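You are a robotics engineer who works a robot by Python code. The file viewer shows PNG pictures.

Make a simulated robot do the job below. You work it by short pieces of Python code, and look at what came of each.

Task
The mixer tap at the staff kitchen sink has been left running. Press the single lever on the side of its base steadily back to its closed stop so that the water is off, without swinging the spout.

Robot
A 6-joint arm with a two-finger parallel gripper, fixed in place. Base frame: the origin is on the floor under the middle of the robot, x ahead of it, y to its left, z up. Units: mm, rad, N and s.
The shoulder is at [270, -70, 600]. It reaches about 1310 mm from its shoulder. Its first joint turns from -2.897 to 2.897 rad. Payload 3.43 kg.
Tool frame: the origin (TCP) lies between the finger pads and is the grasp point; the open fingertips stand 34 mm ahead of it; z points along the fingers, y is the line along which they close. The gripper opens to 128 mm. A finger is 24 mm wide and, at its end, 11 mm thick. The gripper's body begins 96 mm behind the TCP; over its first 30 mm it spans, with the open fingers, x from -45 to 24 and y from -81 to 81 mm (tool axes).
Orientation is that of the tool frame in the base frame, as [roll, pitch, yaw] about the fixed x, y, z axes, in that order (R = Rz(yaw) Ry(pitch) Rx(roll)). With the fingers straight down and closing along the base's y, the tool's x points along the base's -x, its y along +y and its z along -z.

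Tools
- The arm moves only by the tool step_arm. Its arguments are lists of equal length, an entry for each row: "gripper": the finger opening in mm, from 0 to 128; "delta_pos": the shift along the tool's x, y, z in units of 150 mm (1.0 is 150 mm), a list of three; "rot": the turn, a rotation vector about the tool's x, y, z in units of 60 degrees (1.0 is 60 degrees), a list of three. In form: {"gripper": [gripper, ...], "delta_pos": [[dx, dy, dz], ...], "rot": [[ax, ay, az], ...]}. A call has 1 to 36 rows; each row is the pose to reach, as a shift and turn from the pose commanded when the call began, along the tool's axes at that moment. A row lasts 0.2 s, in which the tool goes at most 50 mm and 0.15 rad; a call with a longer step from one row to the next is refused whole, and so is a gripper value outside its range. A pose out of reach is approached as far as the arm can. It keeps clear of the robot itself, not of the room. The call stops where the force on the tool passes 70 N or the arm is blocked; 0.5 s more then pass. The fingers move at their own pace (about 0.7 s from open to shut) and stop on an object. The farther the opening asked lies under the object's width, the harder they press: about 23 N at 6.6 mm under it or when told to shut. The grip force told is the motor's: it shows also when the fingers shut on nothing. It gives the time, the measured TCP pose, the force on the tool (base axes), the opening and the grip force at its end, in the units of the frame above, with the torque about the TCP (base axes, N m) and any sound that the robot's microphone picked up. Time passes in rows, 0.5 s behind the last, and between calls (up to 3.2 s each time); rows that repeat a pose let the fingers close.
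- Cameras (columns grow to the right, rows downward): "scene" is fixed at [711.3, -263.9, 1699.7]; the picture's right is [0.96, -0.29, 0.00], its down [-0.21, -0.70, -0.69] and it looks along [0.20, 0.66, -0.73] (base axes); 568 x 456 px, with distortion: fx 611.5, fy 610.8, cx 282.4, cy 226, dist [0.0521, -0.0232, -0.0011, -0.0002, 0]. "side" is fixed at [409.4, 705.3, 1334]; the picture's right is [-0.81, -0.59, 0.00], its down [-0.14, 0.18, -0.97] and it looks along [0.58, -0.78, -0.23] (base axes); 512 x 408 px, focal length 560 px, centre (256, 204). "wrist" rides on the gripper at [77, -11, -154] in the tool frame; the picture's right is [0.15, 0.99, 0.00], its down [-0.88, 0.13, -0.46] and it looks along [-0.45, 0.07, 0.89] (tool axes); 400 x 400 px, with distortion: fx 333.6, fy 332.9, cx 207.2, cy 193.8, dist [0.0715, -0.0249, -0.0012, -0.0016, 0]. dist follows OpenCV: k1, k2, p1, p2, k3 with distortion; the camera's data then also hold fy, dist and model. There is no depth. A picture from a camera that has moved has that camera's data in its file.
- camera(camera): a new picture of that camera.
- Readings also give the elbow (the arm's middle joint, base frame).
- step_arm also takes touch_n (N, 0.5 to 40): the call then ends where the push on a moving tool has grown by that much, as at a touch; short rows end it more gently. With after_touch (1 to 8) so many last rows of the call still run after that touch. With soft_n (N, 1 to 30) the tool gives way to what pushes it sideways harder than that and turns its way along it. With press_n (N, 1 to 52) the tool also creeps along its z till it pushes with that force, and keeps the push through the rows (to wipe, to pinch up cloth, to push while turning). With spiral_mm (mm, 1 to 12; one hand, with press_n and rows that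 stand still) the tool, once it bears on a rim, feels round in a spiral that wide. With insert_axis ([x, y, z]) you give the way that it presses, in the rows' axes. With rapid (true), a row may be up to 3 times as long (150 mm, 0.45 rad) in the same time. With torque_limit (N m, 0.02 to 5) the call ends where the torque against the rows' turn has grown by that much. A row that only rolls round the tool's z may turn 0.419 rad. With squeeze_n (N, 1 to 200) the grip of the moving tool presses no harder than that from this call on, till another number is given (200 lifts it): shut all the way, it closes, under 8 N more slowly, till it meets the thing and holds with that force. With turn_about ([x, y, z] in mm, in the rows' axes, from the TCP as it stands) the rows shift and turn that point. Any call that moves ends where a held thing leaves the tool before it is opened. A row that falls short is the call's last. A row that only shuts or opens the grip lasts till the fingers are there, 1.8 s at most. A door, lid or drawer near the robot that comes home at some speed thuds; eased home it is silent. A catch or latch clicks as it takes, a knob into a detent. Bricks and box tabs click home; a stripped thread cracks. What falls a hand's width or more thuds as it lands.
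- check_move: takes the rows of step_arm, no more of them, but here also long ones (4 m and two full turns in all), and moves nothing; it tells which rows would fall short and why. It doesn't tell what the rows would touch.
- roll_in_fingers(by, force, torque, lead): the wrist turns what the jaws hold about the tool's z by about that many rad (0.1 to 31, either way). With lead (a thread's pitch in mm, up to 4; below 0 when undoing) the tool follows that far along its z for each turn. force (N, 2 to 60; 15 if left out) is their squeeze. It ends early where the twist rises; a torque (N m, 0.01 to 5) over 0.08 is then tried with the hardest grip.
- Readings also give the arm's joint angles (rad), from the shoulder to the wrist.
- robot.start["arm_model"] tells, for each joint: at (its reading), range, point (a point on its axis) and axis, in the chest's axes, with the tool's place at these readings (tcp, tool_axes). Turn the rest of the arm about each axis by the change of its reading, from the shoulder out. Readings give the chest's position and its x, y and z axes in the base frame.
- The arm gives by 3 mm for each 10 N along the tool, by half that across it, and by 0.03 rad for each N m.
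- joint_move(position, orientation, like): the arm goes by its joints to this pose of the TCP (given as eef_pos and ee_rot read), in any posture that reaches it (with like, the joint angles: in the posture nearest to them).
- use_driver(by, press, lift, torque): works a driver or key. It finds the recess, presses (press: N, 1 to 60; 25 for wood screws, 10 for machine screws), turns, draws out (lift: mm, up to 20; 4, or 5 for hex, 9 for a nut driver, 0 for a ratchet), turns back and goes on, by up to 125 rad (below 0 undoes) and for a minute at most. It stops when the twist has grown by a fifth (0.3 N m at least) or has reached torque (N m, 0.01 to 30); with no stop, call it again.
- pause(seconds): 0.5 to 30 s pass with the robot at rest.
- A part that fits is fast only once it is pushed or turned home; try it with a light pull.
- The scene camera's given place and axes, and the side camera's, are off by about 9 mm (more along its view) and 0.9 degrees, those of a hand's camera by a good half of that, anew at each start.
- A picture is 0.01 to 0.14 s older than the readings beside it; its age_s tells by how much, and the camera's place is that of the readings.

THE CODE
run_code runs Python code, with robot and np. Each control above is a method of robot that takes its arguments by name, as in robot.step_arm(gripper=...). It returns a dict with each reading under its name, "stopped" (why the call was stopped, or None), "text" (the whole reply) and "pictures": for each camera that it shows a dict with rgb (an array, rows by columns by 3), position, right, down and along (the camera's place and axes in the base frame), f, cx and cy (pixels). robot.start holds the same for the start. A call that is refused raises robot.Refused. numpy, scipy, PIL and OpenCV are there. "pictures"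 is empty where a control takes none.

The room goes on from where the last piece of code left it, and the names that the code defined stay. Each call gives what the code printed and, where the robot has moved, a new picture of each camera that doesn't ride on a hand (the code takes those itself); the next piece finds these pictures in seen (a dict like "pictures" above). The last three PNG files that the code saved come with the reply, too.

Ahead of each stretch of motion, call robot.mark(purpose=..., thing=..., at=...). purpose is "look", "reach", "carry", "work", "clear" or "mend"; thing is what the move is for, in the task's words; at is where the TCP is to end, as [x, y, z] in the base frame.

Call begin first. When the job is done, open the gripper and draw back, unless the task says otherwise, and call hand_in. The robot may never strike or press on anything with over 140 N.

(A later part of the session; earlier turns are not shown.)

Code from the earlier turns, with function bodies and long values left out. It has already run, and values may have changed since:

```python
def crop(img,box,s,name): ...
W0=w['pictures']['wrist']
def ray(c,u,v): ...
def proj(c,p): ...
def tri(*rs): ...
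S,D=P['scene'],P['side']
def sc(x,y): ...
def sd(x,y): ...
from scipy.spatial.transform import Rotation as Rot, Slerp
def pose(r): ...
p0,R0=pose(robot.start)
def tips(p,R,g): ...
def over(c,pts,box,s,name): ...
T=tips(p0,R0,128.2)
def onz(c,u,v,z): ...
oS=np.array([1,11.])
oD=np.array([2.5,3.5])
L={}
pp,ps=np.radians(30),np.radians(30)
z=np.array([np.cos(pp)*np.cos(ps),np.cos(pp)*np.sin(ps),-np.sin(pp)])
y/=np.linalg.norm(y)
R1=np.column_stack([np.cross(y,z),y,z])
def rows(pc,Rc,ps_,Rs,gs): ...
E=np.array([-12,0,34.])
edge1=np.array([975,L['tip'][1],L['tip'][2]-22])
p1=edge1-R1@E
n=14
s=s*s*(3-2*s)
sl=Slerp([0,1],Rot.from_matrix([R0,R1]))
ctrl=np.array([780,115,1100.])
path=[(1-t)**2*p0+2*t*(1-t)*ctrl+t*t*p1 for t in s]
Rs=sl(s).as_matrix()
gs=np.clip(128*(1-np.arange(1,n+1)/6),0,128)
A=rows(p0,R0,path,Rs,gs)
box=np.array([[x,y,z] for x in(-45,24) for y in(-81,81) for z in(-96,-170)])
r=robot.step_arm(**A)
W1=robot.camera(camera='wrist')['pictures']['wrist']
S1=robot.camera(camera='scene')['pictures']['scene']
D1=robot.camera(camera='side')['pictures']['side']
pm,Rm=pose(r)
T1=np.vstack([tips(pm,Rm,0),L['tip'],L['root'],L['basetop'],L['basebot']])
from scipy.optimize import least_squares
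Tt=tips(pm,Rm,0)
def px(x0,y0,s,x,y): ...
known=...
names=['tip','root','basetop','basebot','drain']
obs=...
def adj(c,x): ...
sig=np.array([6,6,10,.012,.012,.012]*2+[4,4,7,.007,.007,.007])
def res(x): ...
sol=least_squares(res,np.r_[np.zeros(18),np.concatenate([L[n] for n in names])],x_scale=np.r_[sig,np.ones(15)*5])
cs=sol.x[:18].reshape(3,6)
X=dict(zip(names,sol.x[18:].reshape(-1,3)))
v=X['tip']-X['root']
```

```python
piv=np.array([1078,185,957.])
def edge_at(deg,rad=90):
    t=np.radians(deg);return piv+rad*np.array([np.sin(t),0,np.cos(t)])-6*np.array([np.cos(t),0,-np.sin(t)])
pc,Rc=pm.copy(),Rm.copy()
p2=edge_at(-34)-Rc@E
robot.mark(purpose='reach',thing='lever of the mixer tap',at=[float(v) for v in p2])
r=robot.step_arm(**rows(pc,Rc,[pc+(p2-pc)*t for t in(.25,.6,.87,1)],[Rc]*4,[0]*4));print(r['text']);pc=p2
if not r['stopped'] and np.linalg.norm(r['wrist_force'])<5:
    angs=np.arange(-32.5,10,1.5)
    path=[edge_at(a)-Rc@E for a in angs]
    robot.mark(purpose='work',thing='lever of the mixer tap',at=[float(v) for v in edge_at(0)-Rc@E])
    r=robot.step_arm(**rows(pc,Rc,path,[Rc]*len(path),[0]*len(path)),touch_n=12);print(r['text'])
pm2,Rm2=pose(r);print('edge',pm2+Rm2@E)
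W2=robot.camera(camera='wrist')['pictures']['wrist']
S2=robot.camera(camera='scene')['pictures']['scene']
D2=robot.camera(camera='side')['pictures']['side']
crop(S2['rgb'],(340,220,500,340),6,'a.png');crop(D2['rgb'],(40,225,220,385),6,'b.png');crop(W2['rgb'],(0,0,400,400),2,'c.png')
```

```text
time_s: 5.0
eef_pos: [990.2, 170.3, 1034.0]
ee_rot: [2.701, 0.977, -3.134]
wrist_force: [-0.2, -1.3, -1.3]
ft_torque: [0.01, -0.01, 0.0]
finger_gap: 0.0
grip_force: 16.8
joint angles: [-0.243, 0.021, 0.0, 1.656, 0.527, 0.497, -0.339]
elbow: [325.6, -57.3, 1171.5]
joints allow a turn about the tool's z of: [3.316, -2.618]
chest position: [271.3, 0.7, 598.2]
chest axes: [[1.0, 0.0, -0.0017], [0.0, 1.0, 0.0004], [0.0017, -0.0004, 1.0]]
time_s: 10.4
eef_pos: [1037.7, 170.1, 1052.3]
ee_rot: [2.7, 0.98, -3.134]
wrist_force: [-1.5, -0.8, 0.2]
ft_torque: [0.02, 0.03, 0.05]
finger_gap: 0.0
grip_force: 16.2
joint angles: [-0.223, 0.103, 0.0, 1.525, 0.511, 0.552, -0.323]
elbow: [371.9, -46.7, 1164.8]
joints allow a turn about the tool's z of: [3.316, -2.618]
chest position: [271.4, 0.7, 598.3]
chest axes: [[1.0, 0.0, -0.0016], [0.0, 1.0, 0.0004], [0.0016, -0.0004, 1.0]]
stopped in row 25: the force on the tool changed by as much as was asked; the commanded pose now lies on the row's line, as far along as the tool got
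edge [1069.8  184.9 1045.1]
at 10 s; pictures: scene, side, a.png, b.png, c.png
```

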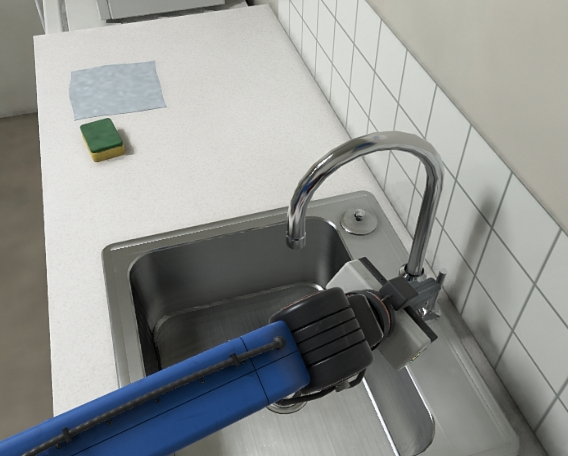

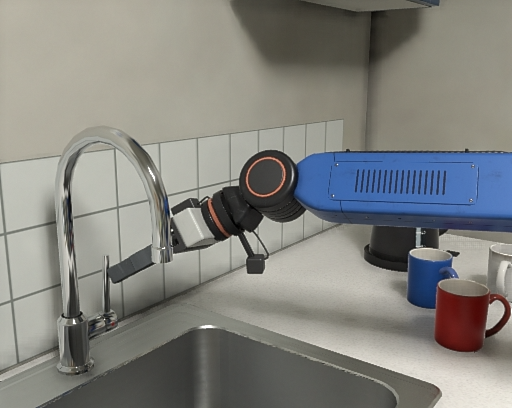

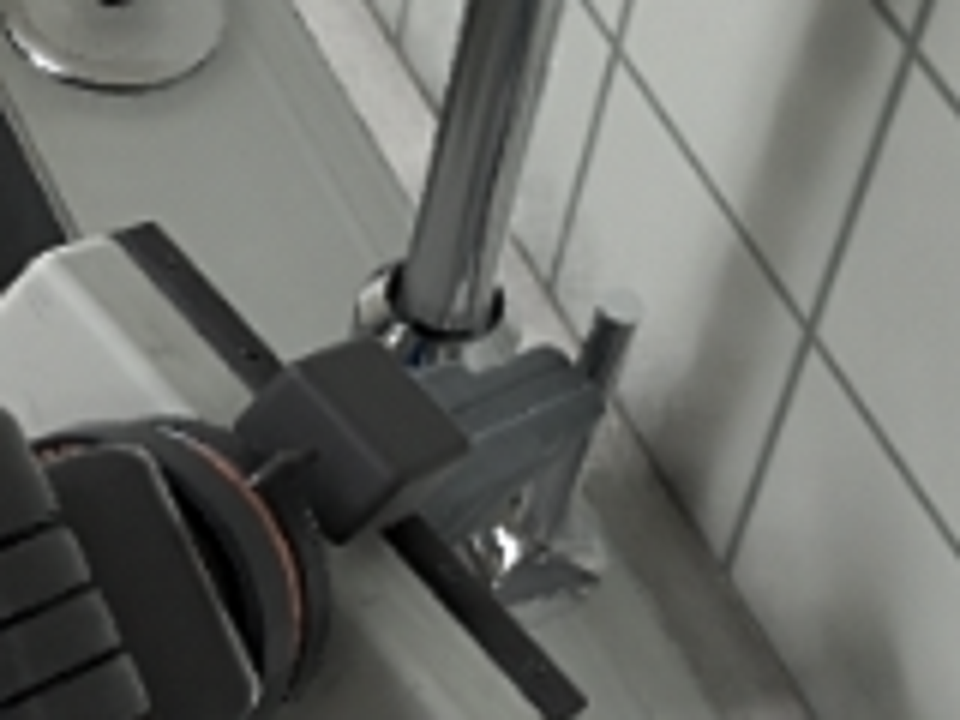

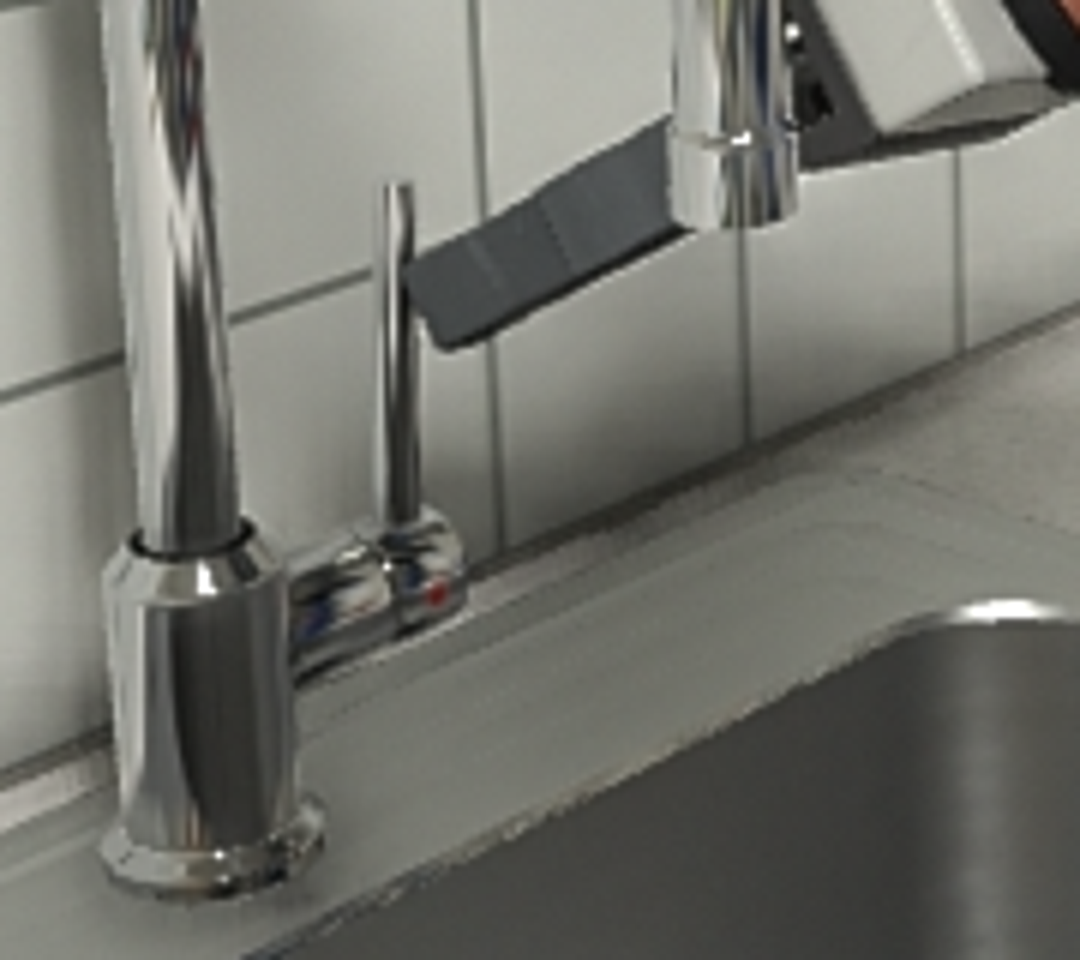

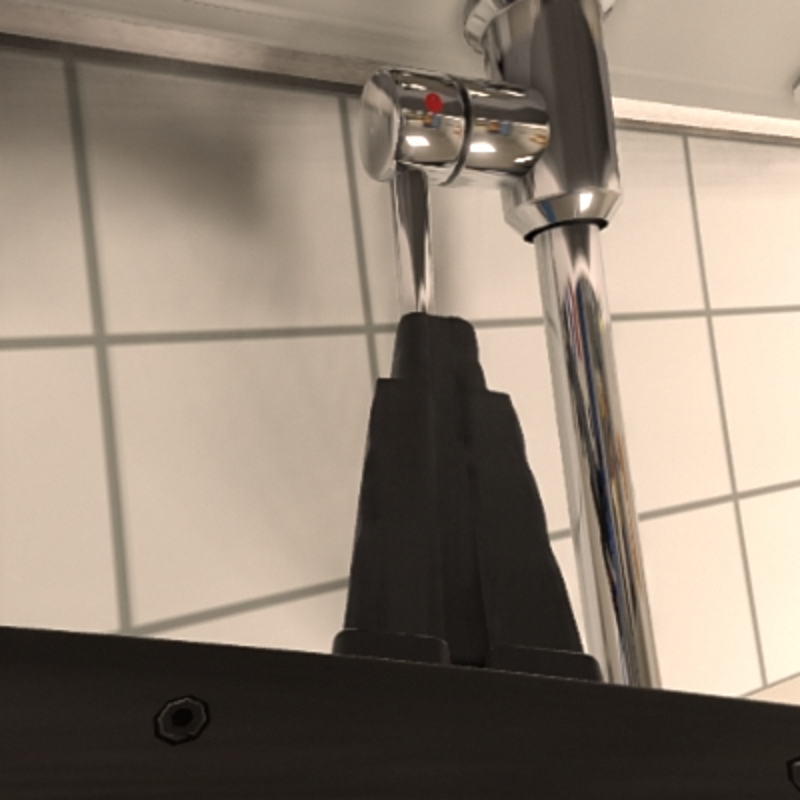

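```python
Sa,Da,Wa=adj(S2,cs[0]),adj(D2,cs[1]),adj(W2,cs[2])
tip2,e=tri(ray(Sa,*px(340,220,6,622,304)),ray(Da,*px(40,225,6,394,180)))
print(tip2,e,'deg',np.degrees(np.arctan2(tip2[0]-1078.2,tip2[2]-957)))
pts=np.array([[1078.2,190.5-5.5*(z-957)/110,z] for z in(957,975,990,1005,1020,1067)]+[[1078.2,251.5,z] for z in (912,993,1030,1067,1110)])
over(Sa,pts,(380,230,480,330),9,'a.png');over(Da,pts,(40,225,160,385),7,'b.png');over(Wa,pts,(150,0,350,250),4,'c.png')
```

```text
[1078.3  185.4 1066.9] [0.2, 0.2] deg 0.031076505649683613
at 10 s; pictures: a.png, b.png, c.png
```

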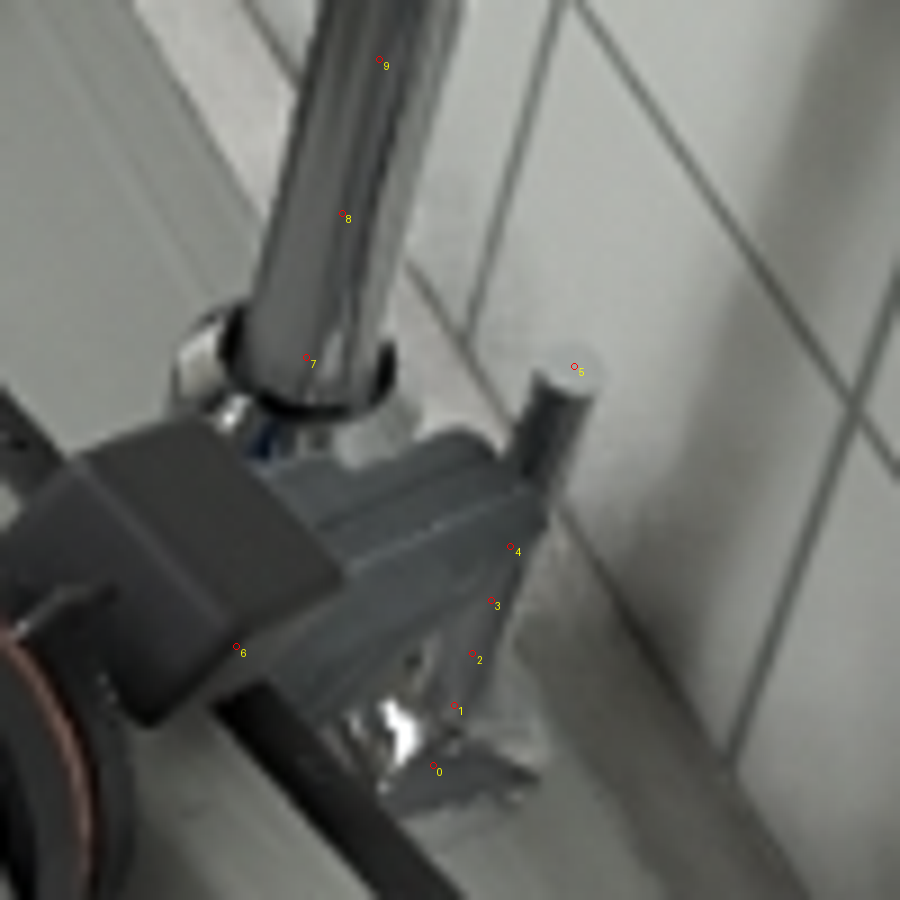

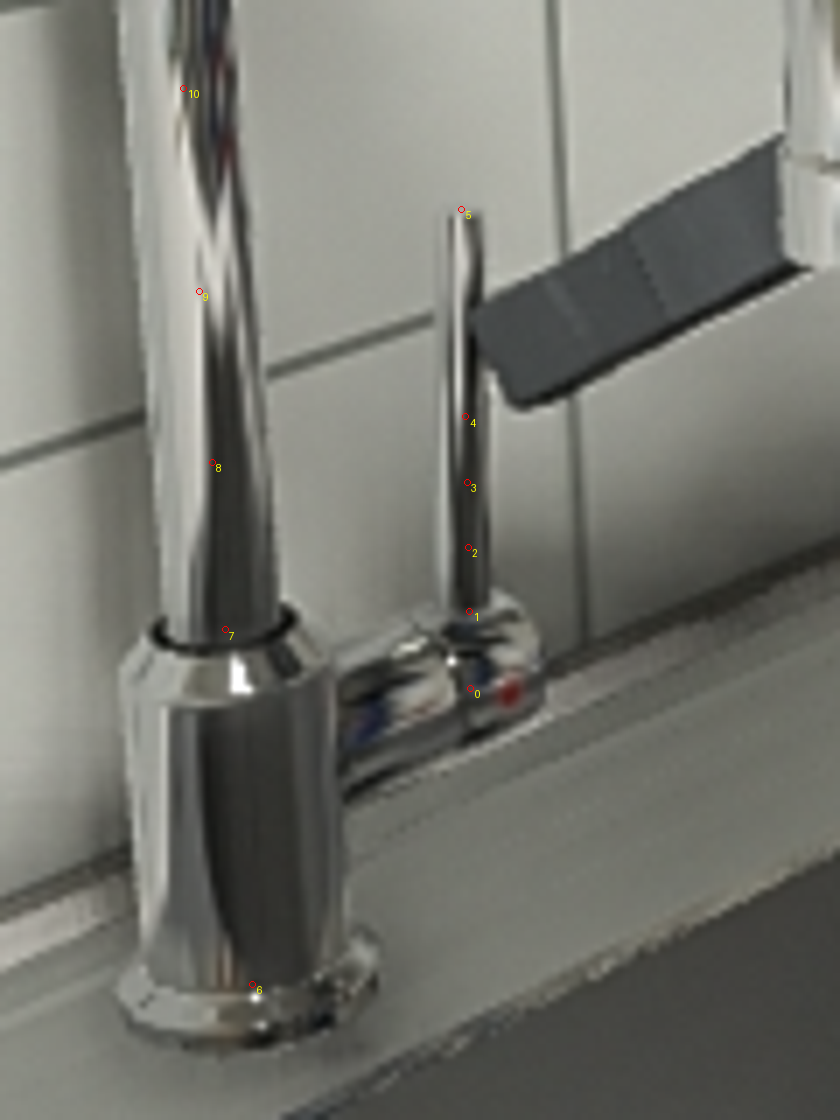

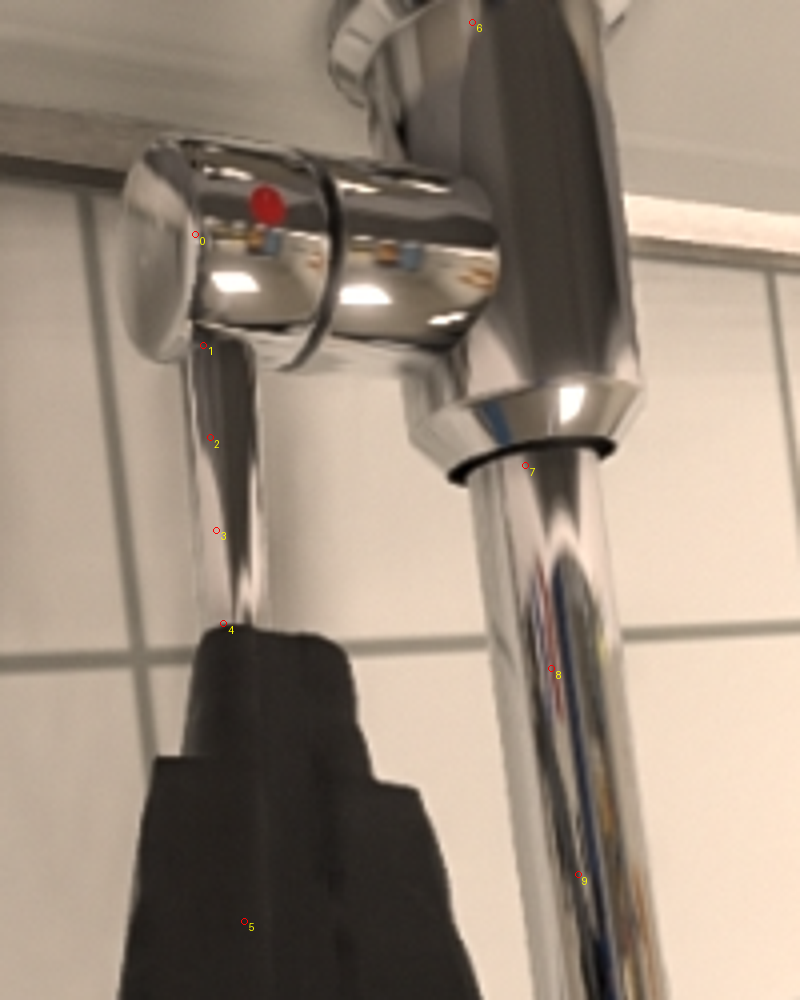

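```python
pc,Rc=pm2.copy(),Rm2.copy()
p3=np.array([885,100,1105.])
n=8;s=np.arange(1,n+1)/n;s=s*s*(3-2*s)
robot.mark(purpose='clear',thing='lever of the mixer tap',at=[float(v) for v in p3])
r=robot.step_arm(**rows(pc,Rc,[pc+(p3-pc)*t for t in s],[Rc]*n,[0,0,0,40,85,128,128,128]));print(r['text'])
W3=robot.camera(camera='wrist')['pictures']['wrist']
S3=robot.camera(camera='scene')['pictures']['scene']
D3=robot.camera(camera='side')['pictures']['side']
crop(np.hstack([S['rgb'][120:430,240:470],S3['rgb'][120:430,240:470]]),(0,0,460,310),3,'a.png')
crop(np.hstack([D['rgb'][110:408,40:220],D3['rgb'][110:408,40:220]]),(0,0,360,298),3,'b.png')
over(adj(D3,cs[1]),pts,(40,225,180,385),7,'c.png')
```

```text
time_s: 12.3
eef_pos: [882.7, 98.8, 1106.0]
ee_rot: [2.687, 0.984, 3.135]
wrist_force: [-0.3, -0.3, 0.2]
ft_torque: [0.05, 0.0, -0.02]
finger_gap: 127.7
grip_force: 0.0
joint angles: [-0.143, -0.18, 0.0, 1.716, 0.552, 0.665, -0.365]
elbow: [212.5, -76.9, 1169.8]
joints allow a turn about the tool's z of: [3.316, -2.618]
chest position: [271.1, 0.6, 598.4]
chest axes: [[1.0, 0.0001, -0.0013], [-0.0001, 1.0, 0.0006], [0.0013, -0.0006, 1.0]]
at 12 s; pictures: scene, side, a.png, b.png, c.png
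```

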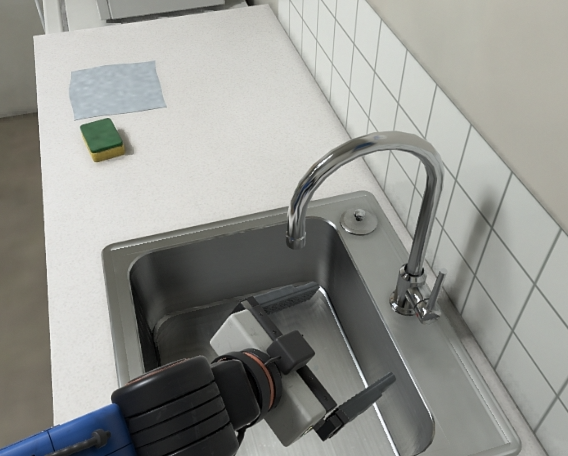

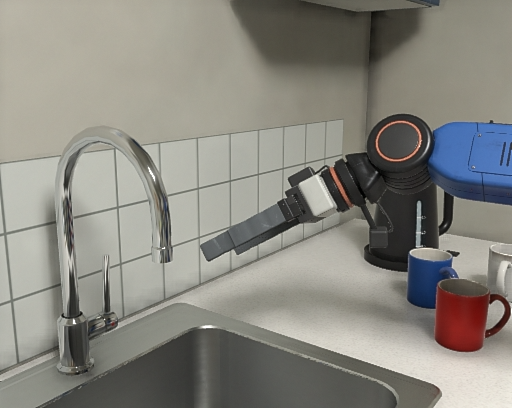

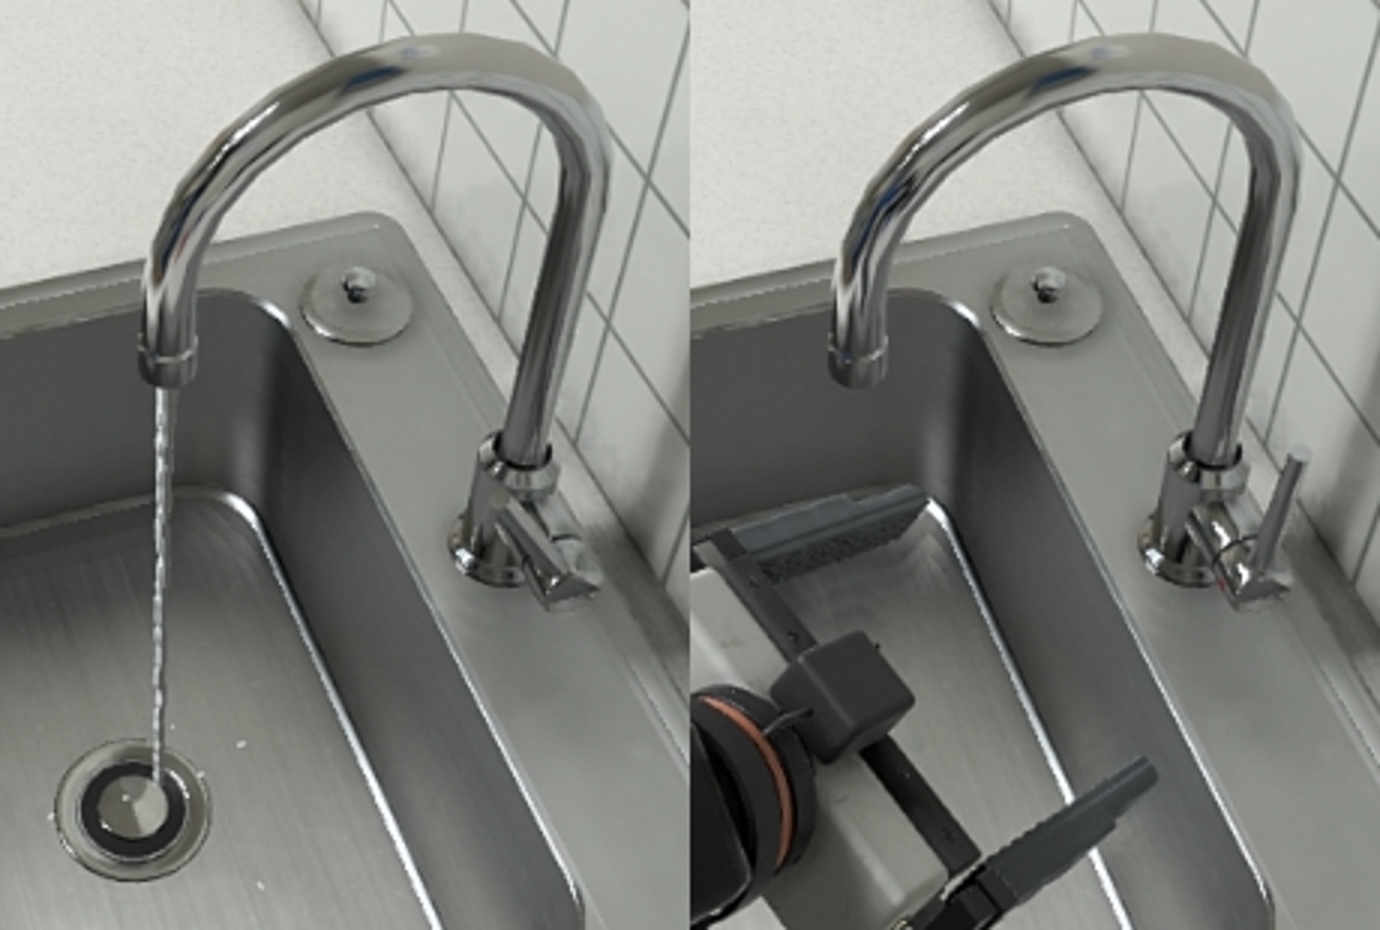

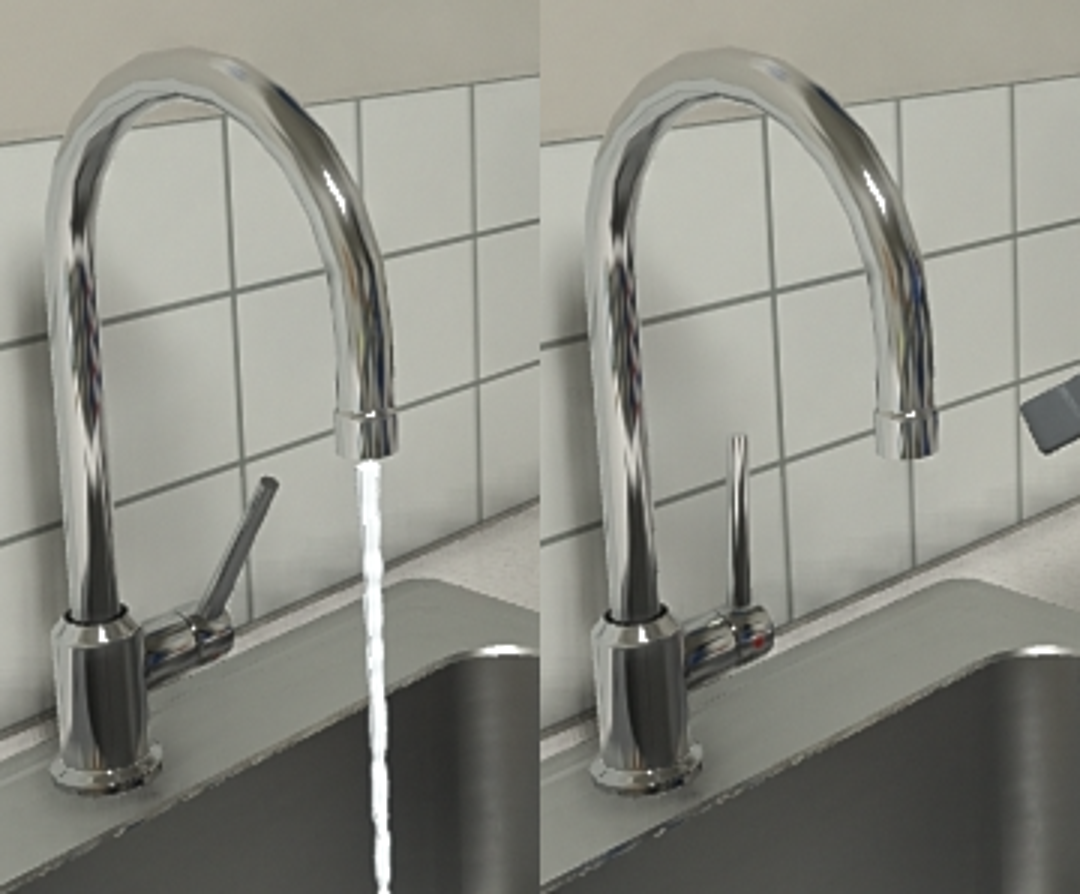

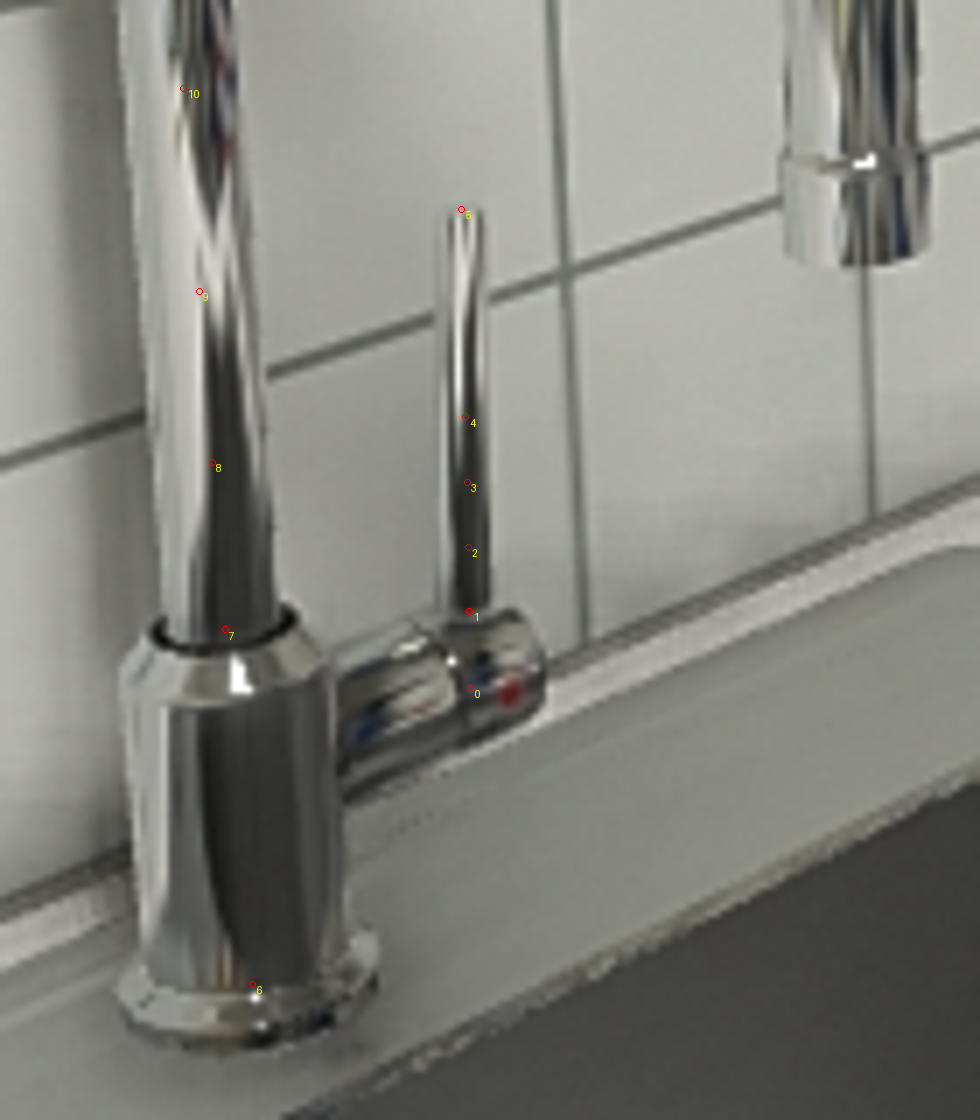

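Request:
hand_in()

```text
Handed in.
```

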